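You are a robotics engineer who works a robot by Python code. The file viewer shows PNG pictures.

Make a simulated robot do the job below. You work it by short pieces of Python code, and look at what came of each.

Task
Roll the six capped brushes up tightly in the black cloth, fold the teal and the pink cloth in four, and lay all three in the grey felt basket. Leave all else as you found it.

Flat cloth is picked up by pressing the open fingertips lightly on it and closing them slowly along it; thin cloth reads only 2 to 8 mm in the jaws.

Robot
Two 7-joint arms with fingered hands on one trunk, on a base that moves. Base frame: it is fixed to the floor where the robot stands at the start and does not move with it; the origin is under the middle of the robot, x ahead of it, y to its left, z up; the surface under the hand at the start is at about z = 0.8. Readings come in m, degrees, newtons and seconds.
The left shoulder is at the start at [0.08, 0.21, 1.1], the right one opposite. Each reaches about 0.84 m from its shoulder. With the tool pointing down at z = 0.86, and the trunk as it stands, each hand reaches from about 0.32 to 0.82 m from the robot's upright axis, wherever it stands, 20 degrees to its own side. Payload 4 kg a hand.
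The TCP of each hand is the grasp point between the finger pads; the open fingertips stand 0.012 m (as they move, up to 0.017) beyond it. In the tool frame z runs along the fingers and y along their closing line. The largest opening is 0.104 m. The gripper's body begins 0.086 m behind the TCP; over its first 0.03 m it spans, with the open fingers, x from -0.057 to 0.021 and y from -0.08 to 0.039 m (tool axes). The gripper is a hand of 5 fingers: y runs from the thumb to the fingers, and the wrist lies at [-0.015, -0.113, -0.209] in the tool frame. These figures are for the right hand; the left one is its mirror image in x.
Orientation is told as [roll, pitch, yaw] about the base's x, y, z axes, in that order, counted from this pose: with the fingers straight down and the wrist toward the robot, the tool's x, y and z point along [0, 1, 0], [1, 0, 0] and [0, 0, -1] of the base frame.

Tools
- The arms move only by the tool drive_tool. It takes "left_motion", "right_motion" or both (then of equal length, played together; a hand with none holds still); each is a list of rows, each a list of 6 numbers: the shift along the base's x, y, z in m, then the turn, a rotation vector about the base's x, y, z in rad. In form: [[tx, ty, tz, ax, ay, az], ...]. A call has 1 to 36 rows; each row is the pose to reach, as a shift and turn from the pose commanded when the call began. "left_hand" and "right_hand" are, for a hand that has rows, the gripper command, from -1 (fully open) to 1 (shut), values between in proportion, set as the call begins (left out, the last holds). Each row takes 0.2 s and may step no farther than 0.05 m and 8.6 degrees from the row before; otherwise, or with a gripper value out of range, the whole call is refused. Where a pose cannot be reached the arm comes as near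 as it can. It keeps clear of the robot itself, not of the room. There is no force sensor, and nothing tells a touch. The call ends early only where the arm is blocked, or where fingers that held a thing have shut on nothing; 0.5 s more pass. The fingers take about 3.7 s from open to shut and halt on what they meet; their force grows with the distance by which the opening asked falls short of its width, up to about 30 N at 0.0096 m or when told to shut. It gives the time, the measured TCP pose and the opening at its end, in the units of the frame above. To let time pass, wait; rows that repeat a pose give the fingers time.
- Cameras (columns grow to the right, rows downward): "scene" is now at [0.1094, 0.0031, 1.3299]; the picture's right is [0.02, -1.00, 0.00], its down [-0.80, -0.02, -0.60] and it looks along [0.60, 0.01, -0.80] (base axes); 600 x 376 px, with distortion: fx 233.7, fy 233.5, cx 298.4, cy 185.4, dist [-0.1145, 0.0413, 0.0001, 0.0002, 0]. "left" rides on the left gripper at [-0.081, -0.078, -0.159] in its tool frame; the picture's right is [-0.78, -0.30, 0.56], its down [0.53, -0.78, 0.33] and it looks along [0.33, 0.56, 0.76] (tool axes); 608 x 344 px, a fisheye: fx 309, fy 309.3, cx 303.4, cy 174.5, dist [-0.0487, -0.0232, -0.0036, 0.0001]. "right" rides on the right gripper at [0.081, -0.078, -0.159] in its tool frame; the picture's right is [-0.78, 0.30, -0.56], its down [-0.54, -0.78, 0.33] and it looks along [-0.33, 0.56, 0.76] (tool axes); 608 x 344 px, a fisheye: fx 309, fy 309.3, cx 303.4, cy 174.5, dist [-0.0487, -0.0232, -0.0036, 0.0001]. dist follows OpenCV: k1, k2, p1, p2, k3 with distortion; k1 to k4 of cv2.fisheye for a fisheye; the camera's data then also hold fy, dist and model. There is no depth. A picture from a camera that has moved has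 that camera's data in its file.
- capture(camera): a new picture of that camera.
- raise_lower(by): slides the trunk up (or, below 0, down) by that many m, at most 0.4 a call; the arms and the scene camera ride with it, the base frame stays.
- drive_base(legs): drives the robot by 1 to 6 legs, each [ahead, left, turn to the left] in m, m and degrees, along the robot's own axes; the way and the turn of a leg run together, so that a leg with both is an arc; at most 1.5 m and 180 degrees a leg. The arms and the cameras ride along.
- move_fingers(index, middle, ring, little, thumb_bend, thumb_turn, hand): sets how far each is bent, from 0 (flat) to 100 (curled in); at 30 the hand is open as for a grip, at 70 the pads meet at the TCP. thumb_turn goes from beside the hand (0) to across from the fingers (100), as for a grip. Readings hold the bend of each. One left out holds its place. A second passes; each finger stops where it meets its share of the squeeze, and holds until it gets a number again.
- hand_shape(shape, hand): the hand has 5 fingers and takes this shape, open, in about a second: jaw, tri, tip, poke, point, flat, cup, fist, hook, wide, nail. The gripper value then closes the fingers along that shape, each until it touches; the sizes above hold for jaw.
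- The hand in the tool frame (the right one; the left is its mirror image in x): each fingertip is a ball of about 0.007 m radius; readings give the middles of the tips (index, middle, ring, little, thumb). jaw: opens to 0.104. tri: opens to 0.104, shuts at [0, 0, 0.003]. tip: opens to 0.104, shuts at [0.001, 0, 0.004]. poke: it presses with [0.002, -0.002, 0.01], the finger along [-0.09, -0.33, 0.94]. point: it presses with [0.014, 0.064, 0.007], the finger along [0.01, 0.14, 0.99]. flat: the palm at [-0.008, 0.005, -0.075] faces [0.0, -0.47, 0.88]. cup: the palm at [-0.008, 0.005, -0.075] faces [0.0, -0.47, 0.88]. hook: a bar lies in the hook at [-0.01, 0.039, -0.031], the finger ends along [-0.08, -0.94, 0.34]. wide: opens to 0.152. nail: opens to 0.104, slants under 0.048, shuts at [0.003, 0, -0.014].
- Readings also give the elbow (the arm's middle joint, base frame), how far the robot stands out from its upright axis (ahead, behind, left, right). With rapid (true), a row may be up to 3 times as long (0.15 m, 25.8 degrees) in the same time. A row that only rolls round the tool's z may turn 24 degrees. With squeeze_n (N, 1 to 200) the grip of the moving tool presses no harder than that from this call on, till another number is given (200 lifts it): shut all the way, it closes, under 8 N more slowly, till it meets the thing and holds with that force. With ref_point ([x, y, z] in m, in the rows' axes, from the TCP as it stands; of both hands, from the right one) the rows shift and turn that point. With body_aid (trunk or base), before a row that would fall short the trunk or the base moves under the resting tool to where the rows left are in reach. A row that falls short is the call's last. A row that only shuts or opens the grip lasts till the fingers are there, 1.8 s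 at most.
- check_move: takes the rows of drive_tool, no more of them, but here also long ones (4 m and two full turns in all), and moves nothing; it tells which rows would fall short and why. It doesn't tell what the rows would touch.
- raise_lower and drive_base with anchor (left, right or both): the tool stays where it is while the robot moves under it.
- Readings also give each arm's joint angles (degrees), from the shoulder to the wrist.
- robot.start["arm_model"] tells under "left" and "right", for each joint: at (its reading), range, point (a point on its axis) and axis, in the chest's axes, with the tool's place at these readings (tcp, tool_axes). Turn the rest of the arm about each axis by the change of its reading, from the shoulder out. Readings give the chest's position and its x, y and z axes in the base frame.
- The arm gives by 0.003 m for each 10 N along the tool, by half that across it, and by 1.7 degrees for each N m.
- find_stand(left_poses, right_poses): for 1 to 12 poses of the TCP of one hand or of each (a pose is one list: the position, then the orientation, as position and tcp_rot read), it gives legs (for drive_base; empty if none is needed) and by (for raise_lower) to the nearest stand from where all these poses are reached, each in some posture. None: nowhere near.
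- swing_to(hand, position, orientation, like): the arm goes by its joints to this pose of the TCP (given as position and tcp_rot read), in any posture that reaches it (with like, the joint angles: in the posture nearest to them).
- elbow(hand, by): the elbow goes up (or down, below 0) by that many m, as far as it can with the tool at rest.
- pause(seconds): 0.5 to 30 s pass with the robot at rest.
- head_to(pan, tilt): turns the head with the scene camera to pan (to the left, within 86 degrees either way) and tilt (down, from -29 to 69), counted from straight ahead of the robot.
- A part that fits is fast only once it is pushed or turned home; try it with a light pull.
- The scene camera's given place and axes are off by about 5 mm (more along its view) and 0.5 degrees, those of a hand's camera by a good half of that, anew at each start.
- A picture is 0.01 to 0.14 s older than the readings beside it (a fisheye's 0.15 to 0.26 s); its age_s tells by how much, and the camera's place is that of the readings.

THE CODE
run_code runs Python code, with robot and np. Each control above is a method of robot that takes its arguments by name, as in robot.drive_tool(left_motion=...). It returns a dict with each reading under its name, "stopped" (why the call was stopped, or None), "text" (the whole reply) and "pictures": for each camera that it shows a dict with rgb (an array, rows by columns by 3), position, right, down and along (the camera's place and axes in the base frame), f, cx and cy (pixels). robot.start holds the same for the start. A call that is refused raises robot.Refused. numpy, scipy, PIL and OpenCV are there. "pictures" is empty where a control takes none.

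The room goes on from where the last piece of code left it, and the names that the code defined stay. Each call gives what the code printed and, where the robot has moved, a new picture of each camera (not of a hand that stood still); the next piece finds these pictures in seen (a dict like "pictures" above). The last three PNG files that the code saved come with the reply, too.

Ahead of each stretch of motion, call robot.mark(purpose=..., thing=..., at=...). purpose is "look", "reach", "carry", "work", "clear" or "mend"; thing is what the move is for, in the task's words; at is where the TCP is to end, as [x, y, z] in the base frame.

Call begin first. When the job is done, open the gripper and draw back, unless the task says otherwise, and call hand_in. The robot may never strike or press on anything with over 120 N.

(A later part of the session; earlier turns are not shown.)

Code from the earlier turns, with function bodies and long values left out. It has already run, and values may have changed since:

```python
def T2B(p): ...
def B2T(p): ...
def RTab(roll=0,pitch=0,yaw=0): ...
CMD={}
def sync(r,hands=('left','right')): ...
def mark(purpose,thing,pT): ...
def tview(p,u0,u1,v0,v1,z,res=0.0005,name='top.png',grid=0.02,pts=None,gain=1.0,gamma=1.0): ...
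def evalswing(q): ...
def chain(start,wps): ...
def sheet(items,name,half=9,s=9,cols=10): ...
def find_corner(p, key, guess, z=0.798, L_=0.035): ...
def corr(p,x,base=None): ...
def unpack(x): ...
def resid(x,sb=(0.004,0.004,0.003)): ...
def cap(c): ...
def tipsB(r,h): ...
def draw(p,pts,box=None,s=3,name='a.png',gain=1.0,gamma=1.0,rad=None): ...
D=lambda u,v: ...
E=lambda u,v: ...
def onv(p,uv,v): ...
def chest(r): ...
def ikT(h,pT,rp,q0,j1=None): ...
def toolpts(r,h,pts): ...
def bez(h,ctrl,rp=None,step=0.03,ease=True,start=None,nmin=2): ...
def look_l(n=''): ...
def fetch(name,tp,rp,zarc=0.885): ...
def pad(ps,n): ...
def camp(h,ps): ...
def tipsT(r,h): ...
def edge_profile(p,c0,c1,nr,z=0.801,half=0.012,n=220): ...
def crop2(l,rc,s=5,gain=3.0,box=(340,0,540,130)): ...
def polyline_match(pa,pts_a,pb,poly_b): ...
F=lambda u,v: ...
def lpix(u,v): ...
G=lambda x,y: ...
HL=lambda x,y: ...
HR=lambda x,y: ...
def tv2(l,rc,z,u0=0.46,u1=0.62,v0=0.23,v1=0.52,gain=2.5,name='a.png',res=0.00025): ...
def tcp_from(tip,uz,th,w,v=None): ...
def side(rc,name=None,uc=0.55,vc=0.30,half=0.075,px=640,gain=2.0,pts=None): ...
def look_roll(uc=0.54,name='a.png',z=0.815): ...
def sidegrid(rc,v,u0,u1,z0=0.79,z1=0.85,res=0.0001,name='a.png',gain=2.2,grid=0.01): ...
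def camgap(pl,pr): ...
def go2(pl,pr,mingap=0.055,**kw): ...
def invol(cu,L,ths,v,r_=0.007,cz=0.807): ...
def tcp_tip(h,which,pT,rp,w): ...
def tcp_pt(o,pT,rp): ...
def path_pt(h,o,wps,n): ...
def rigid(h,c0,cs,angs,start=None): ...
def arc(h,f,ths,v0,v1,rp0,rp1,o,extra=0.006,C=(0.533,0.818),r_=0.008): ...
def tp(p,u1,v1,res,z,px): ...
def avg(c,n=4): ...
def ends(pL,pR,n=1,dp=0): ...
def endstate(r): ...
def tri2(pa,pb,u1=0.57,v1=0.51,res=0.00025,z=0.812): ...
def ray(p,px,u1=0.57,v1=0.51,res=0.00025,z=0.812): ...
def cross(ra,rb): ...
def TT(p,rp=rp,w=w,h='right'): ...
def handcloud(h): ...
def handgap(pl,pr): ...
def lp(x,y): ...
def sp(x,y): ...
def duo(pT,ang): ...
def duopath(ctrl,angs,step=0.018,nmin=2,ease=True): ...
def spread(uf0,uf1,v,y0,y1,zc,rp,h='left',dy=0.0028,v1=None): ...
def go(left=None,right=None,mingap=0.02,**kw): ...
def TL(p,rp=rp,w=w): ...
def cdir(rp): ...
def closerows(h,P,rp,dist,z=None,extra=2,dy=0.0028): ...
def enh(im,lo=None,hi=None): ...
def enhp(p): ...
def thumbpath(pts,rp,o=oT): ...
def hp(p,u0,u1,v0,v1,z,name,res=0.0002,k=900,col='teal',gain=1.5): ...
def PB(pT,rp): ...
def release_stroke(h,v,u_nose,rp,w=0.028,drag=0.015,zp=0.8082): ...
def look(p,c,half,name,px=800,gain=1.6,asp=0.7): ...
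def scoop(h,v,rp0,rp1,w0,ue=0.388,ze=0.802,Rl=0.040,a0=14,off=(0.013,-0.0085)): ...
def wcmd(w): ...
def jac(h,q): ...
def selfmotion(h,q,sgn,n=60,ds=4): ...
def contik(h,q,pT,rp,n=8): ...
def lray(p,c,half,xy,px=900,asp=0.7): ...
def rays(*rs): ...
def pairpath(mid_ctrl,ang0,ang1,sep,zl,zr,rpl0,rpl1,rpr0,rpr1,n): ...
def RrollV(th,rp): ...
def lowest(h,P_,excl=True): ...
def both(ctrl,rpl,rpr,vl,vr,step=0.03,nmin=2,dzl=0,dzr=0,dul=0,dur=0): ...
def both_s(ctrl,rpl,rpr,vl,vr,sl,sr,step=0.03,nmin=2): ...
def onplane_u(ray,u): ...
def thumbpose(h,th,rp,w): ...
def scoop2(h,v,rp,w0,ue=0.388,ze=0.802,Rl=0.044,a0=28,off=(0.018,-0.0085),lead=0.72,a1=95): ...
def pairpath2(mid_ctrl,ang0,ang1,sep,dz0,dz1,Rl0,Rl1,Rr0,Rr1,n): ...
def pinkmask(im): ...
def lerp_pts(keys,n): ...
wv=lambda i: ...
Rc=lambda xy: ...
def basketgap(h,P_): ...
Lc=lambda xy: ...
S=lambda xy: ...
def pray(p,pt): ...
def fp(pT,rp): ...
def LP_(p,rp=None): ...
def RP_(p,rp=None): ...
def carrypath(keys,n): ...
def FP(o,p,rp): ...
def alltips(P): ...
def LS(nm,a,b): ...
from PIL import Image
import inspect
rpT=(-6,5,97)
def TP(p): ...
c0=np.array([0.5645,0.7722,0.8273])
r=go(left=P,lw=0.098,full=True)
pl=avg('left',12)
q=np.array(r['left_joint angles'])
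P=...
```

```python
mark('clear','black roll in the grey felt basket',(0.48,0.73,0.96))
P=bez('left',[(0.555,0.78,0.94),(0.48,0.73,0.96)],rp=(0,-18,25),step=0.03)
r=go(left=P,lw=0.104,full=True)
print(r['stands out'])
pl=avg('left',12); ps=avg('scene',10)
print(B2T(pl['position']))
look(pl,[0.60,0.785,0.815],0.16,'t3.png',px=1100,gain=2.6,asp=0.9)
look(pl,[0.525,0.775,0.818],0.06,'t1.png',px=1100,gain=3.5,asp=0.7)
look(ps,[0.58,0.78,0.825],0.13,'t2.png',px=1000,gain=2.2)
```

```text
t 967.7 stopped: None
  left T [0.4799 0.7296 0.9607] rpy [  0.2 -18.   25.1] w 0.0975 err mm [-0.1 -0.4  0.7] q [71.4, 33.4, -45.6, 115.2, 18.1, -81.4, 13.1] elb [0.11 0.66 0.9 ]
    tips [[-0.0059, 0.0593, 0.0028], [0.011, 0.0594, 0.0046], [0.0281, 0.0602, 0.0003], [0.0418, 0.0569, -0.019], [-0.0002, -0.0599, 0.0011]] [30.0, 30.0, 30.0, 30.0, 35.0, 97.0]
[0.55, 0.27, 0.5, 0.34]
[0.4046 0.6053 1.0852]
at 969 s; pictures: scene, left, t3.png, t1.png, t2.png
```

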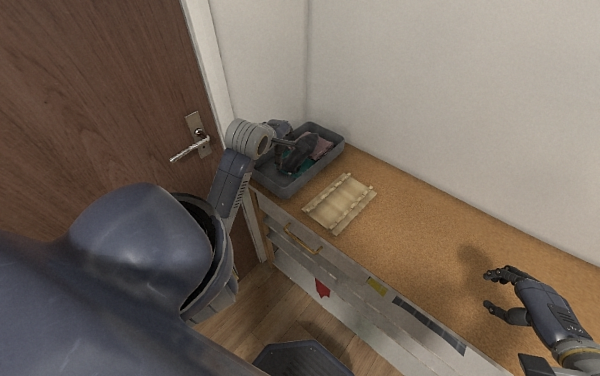

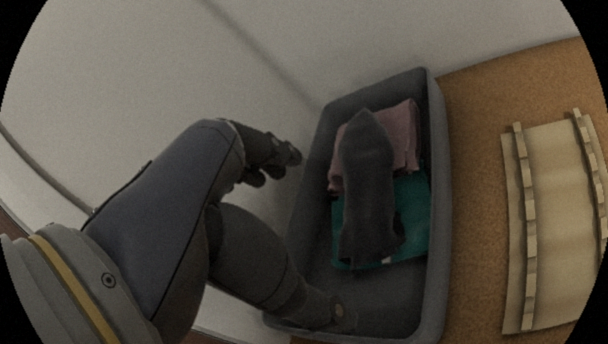

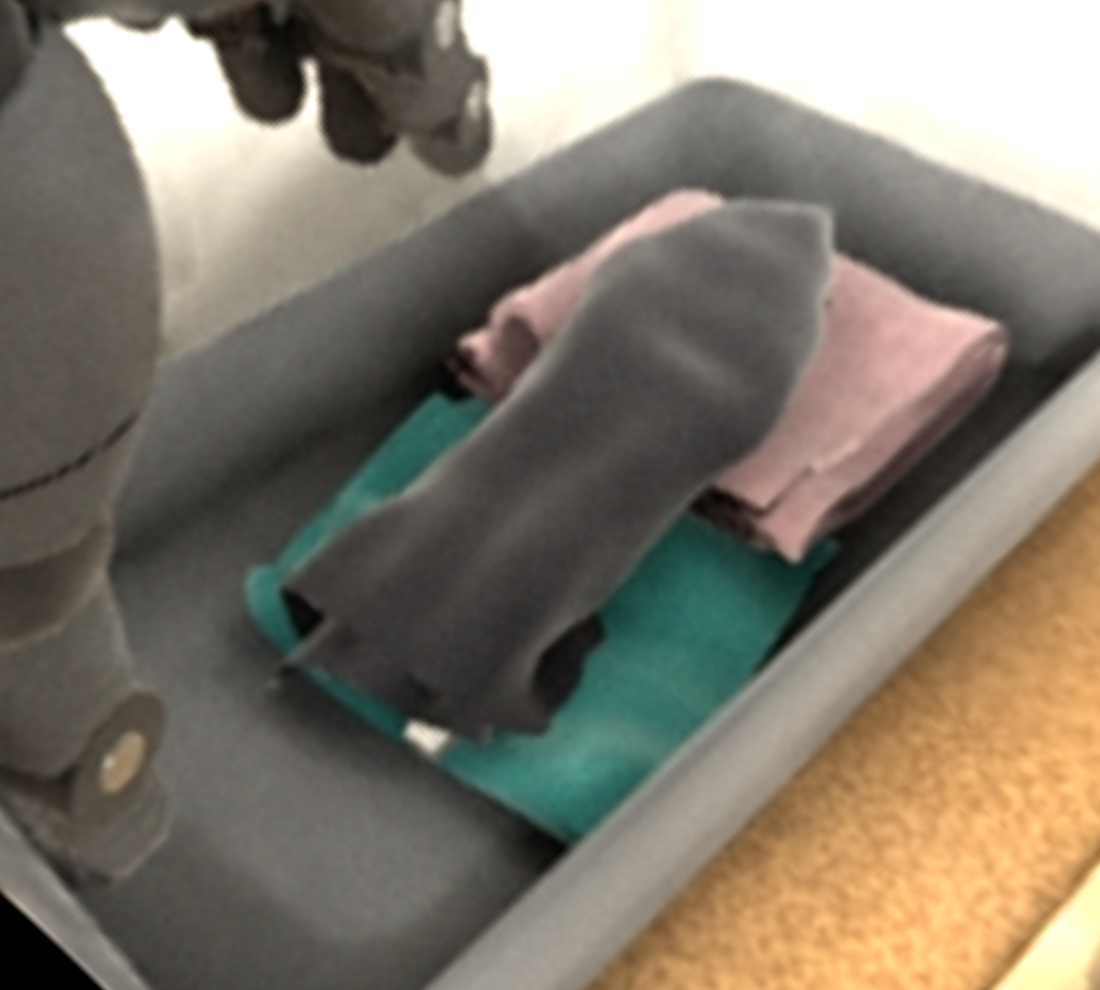

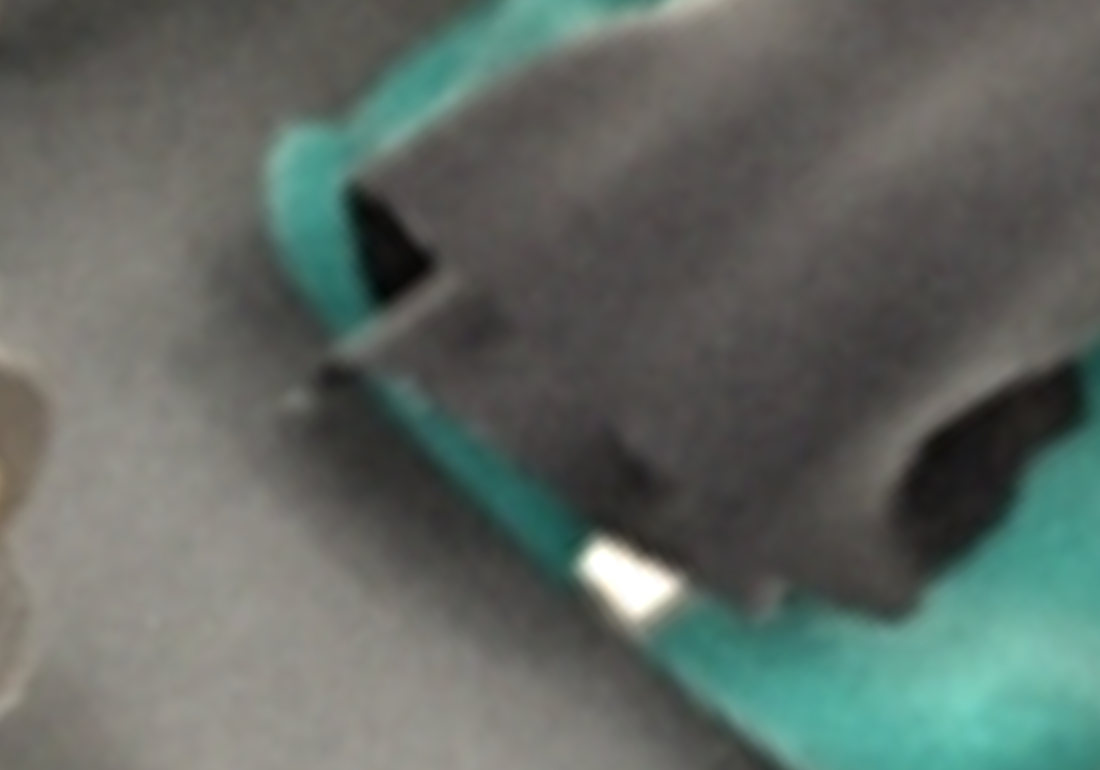

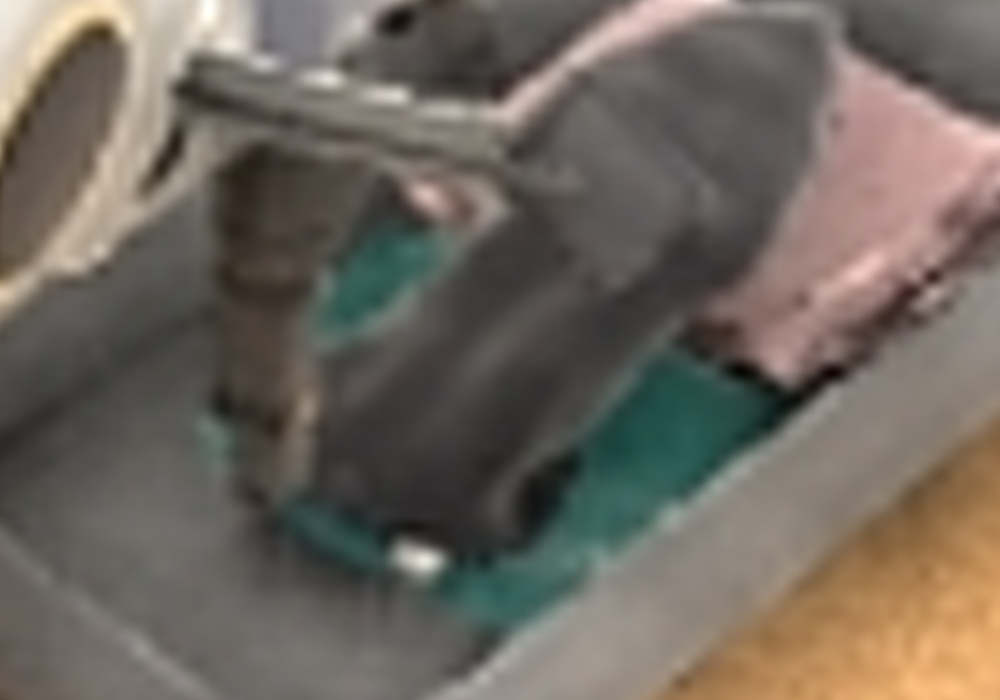

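```python
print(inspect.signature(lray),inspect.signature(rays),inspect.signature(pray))
tview(pl,0.49,0.59,0.71,0.84,0.815,res=0.00015,name='t1.png',gain=2.8,gamma=0.8,grid=0.01)
tview(ps,0.49,0.59,0.71,0.84,0.815,res=0.00015,name='t2.png',gain=2.0,gamma=0.8,grid=0.01)
print(B2T(ps['position']))
```

```text
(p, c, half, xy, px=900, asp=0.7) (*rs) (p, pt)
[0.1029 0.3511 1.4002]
at 969 s; pictures: t1.png, t2.png
```

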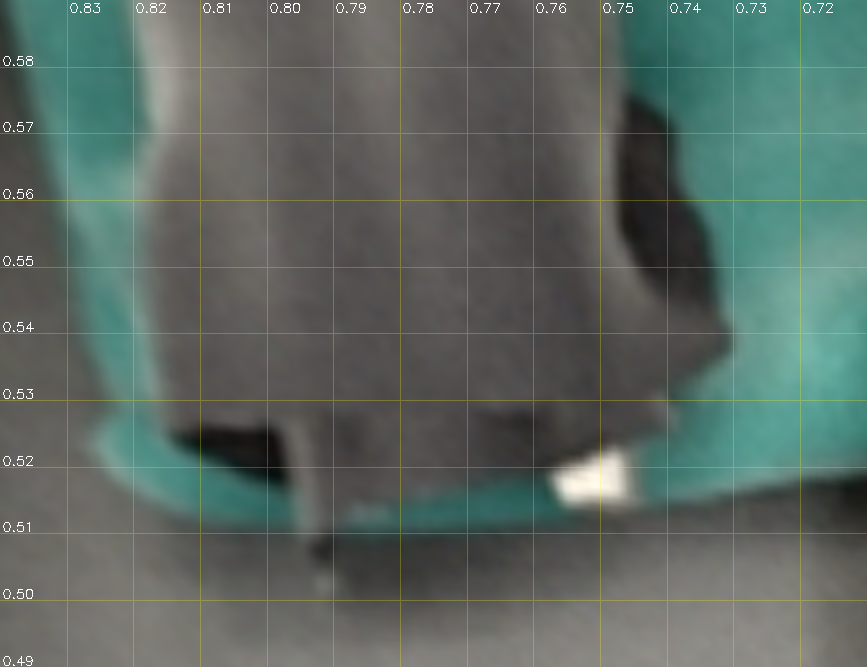

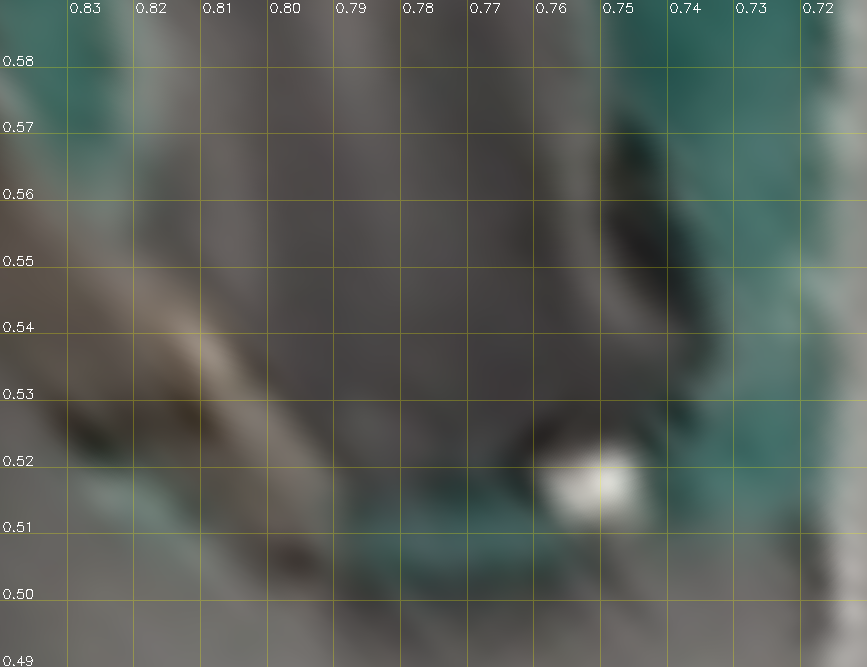

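```python
mark('clear','hands, away from the basket and the table',(0.44,0.56,0.99))
PL=bez('left',[(0.455,0.66,0.99),(0.44,0.56,0.99)],rp=(0,-22,12),step=0.03)
PR=bez('right',[(0.455,0.11,0.95),(0.43,0.08,0.98)],rp=(5,-26,12),step=0.03,nmin=len(PL))
go(left=PL,right=PR,check=True)
print(len(PL),len(PR))
```

```text
8 rows every row is in reach
left fingertips at the last pose, as now bent (base frame): [[0.562, 0.5, 1.01], [0.561, 0.517, 1.009], [0.559, 0.534, 1.013], [0.548, 0.548, 1.029], [0.451, 0.497, 0.967]]
right fingertips at the last pose, as now bent (base frame): [[0.461, 0.035, 0.989], [0.463, 0.018, 0.988], [0.464, 0.0, 0.99], [0.462, -0.016, 1.0], [0.412, 0.024, 0.965]]
8 8
at 970 s; pictures: scene
```

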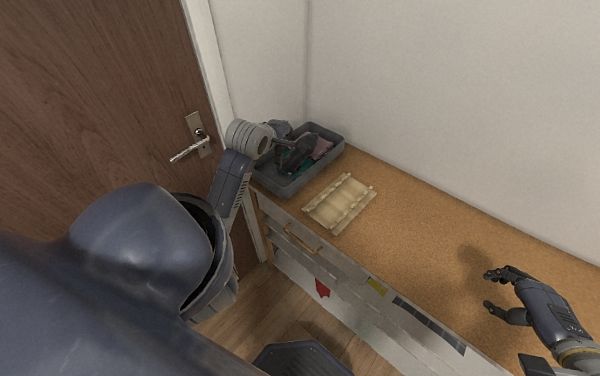

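```python
r=go(left=PL,right=PR,lw=0.104,rw=0.104,full=True,squeeze_n=200)
print(r['stands out'])
pl=avg('left',12); ps=avg('scene',10); pr=avg('right',4)
look(pl,[0.60,0.785,0.815],0.18,'t3.png',px=1100,gain=2.4,asp=0.9)
Image.fromarray(np.clip(ps['rgb'],0,255).astype(np.uint8)).resize((1500,940),Image.LANCZOS).save('s.png')
Image.fromarray(np.clip(pr['rgb']*1.3,0,255).astype(np.uint8)).resize((1216,688),Image.LANCZOS).save('r.png')
```

```text
t 973.6 stopped: None
  left T [0.4391 0.5591 0.9906] rpy [  0.  -22.2  11.9] w 0.0975 err mm [-0.9 -0.9  0.6] q [61.1, 25.6, -57.3, 138.2, 6.8, -93.0, 21.1] elb [0.12 0.62 0.88]
    tips [[-0.0059, 0.0593, 0.0028], [0.011, 0.0594, 0.0046], [0.0281, 0.0602, 0.0003], [0.0418, 0.0569, -0.019], [-0.0002, -0.0599, 0.0011]] [30.0, 30.0, 30.0, 30.0, 35.0, 97.0]
  right T [0.4293 0.0804 0.9806] rpy [  5.1 -26.   11.8] w 0.104 err mm [-0.7  0.4  0.6] q [3.5, 8.8, 24.4, 136.9, 35.7, -91.4, -20.5] elb [0.11 0.09 0.86]
    tips [[0.0064, 0.0589, 0.0032], [-0.0102, 0.0579, 0.0035], [-0.0275, 0.0597, -0.0002], [-0.0433, 0.0563, -0.0179], [0.0002, -0.0606, 0.001]] [30.0, 30.0, 30.0, 32.0, 33.0, 97.0]
[0.5, 0.27, 0.39, 0.34]
at 976 s; pictures: scene, right, left, t3.png, s.png, r.png
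```

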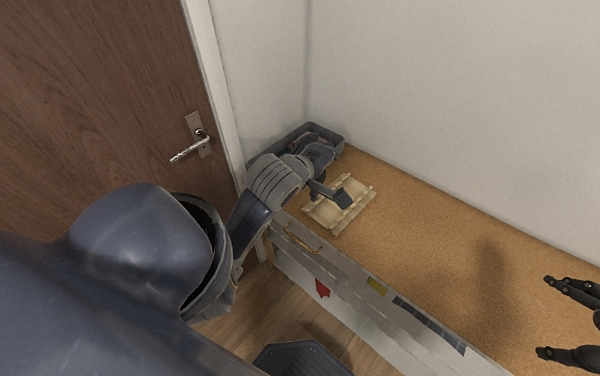

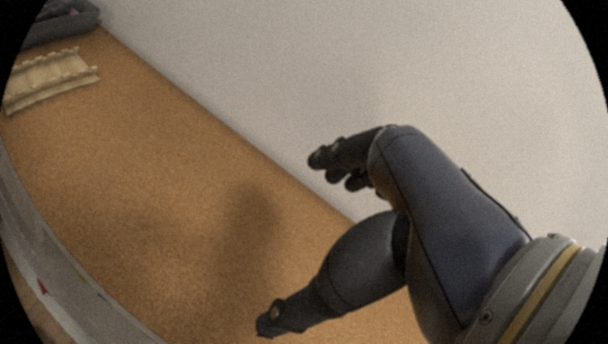

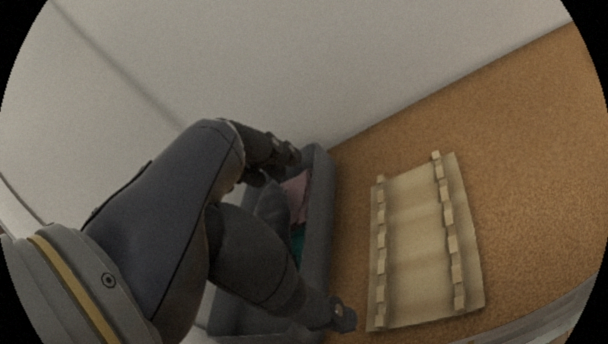

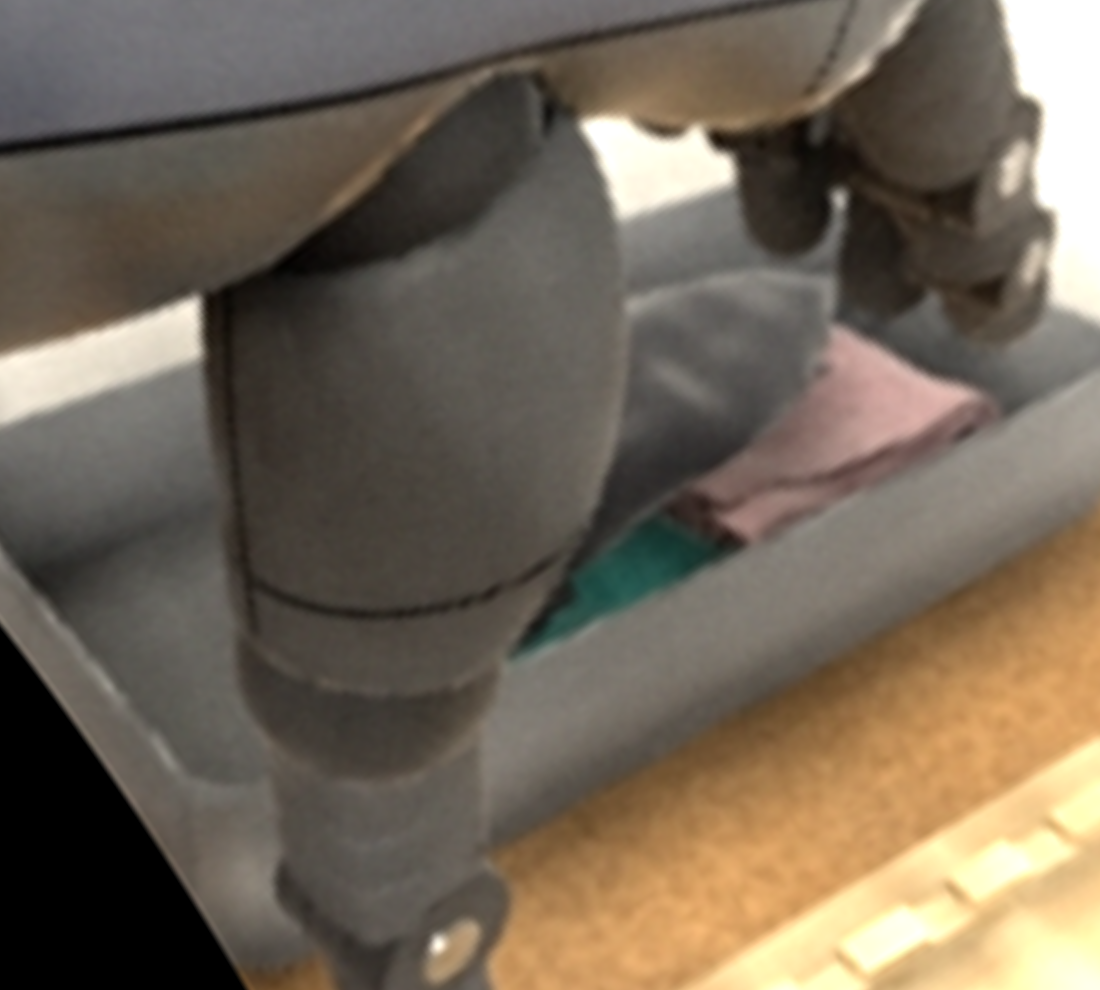

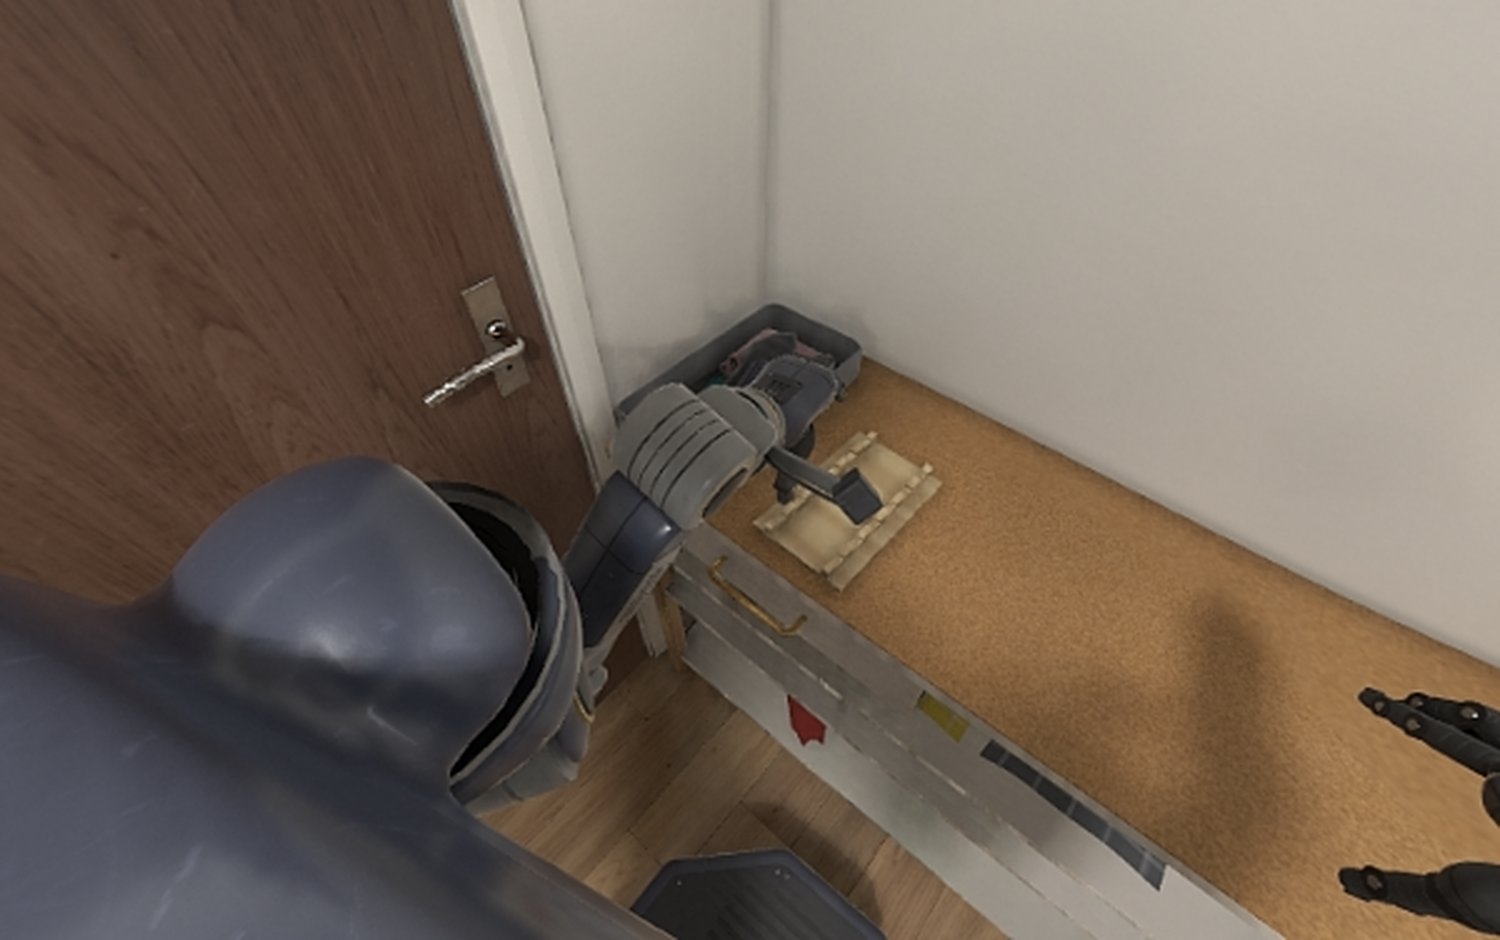

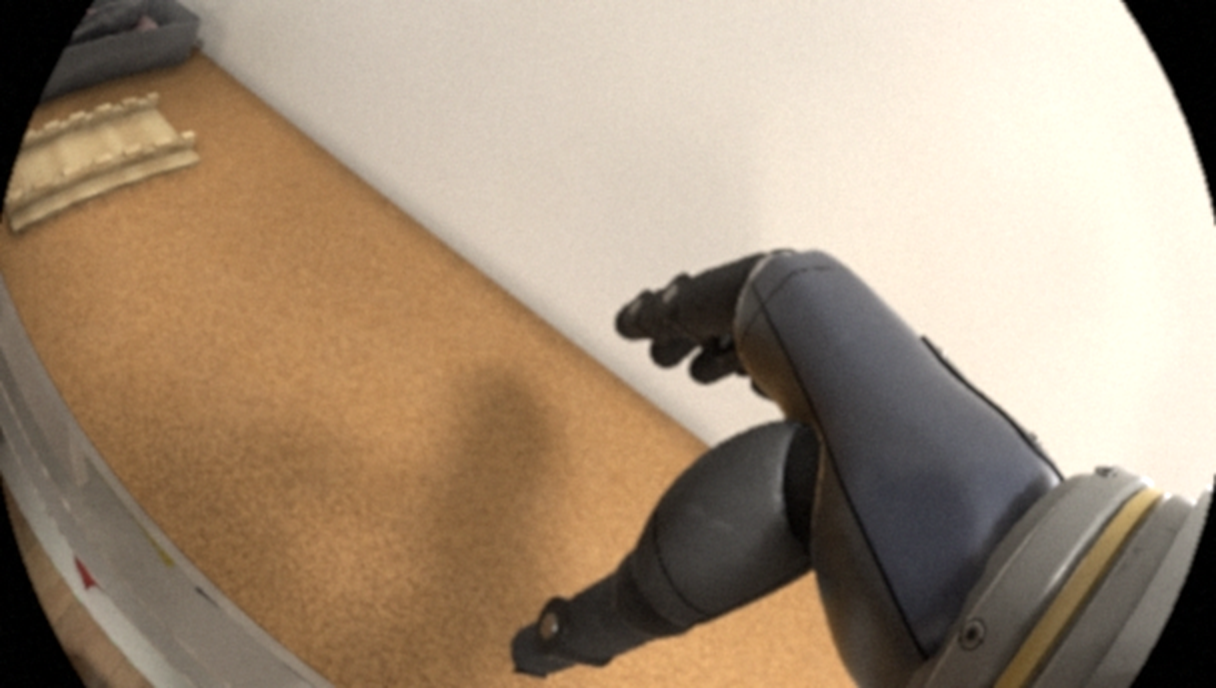

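```python
mark('look','palette and pink box (left as found)',(0.44,0.56,0.99))
r=robot.head_to(pan=-35,tilt=40); sync(r)
ps=avg('scene',6)
p0=robot.start['pictures']['scene']
tview(ps,0.36,0.84,-0.95,0.35,0.80,res=0.001,name='t1.png',gain=1.2,grid=0.1)
tview(p0,0.36,0.84,-0.95,0.35,0.80,res=0.001,name='t2.png',gain=1.2,grid=0.1)
```

```text
at 978 s; pictures: scene, t1.png, t2.png
```

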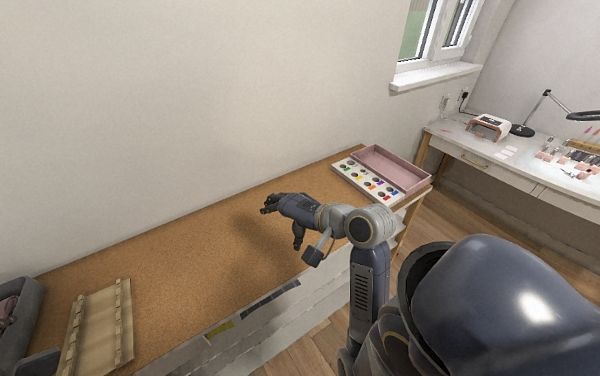

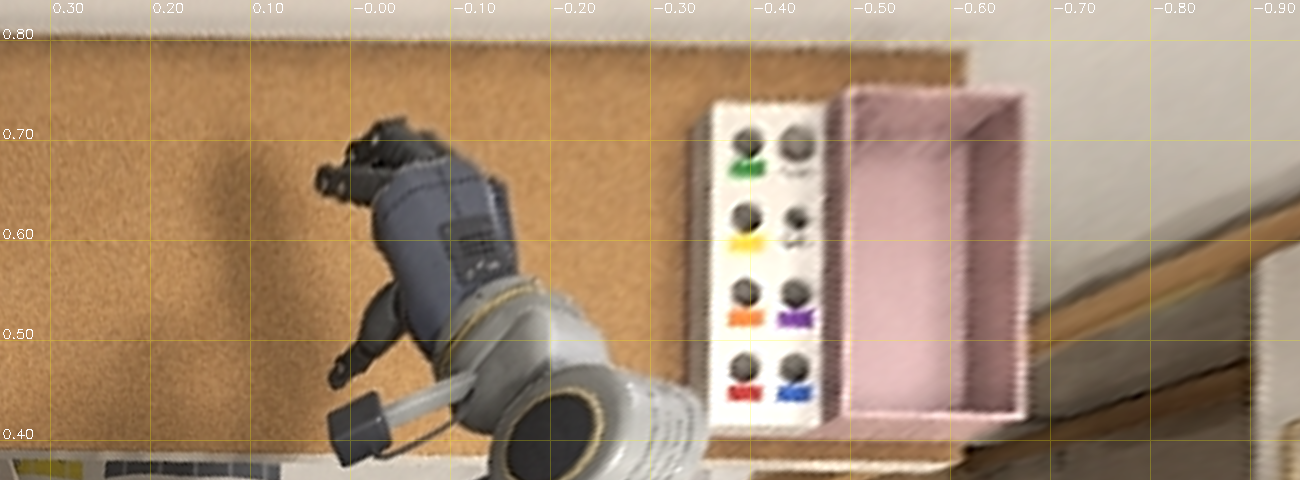

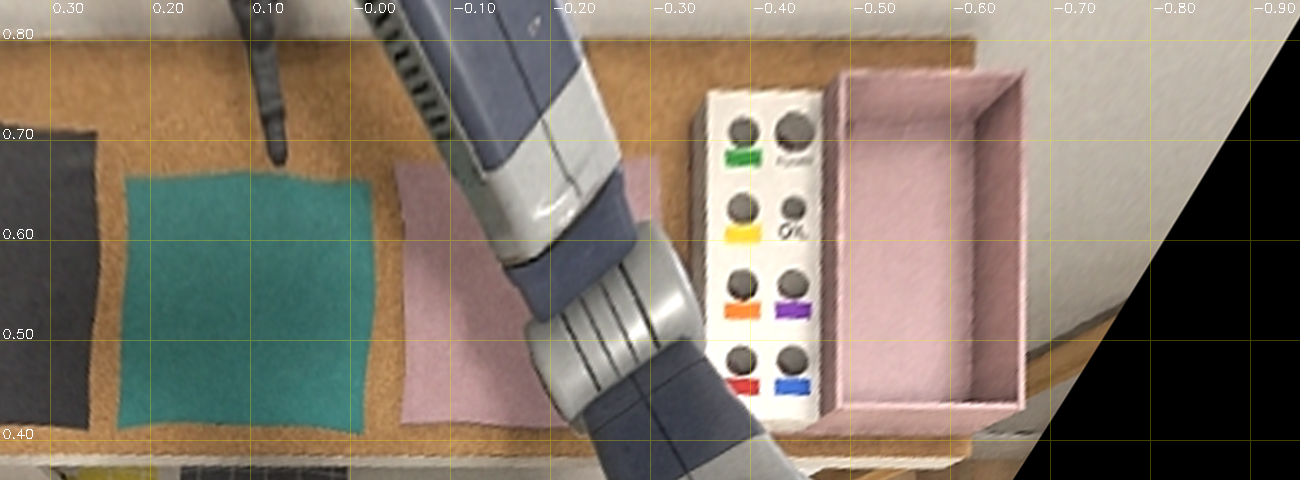

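Request:
hand_in()

```text
Handed in.
```

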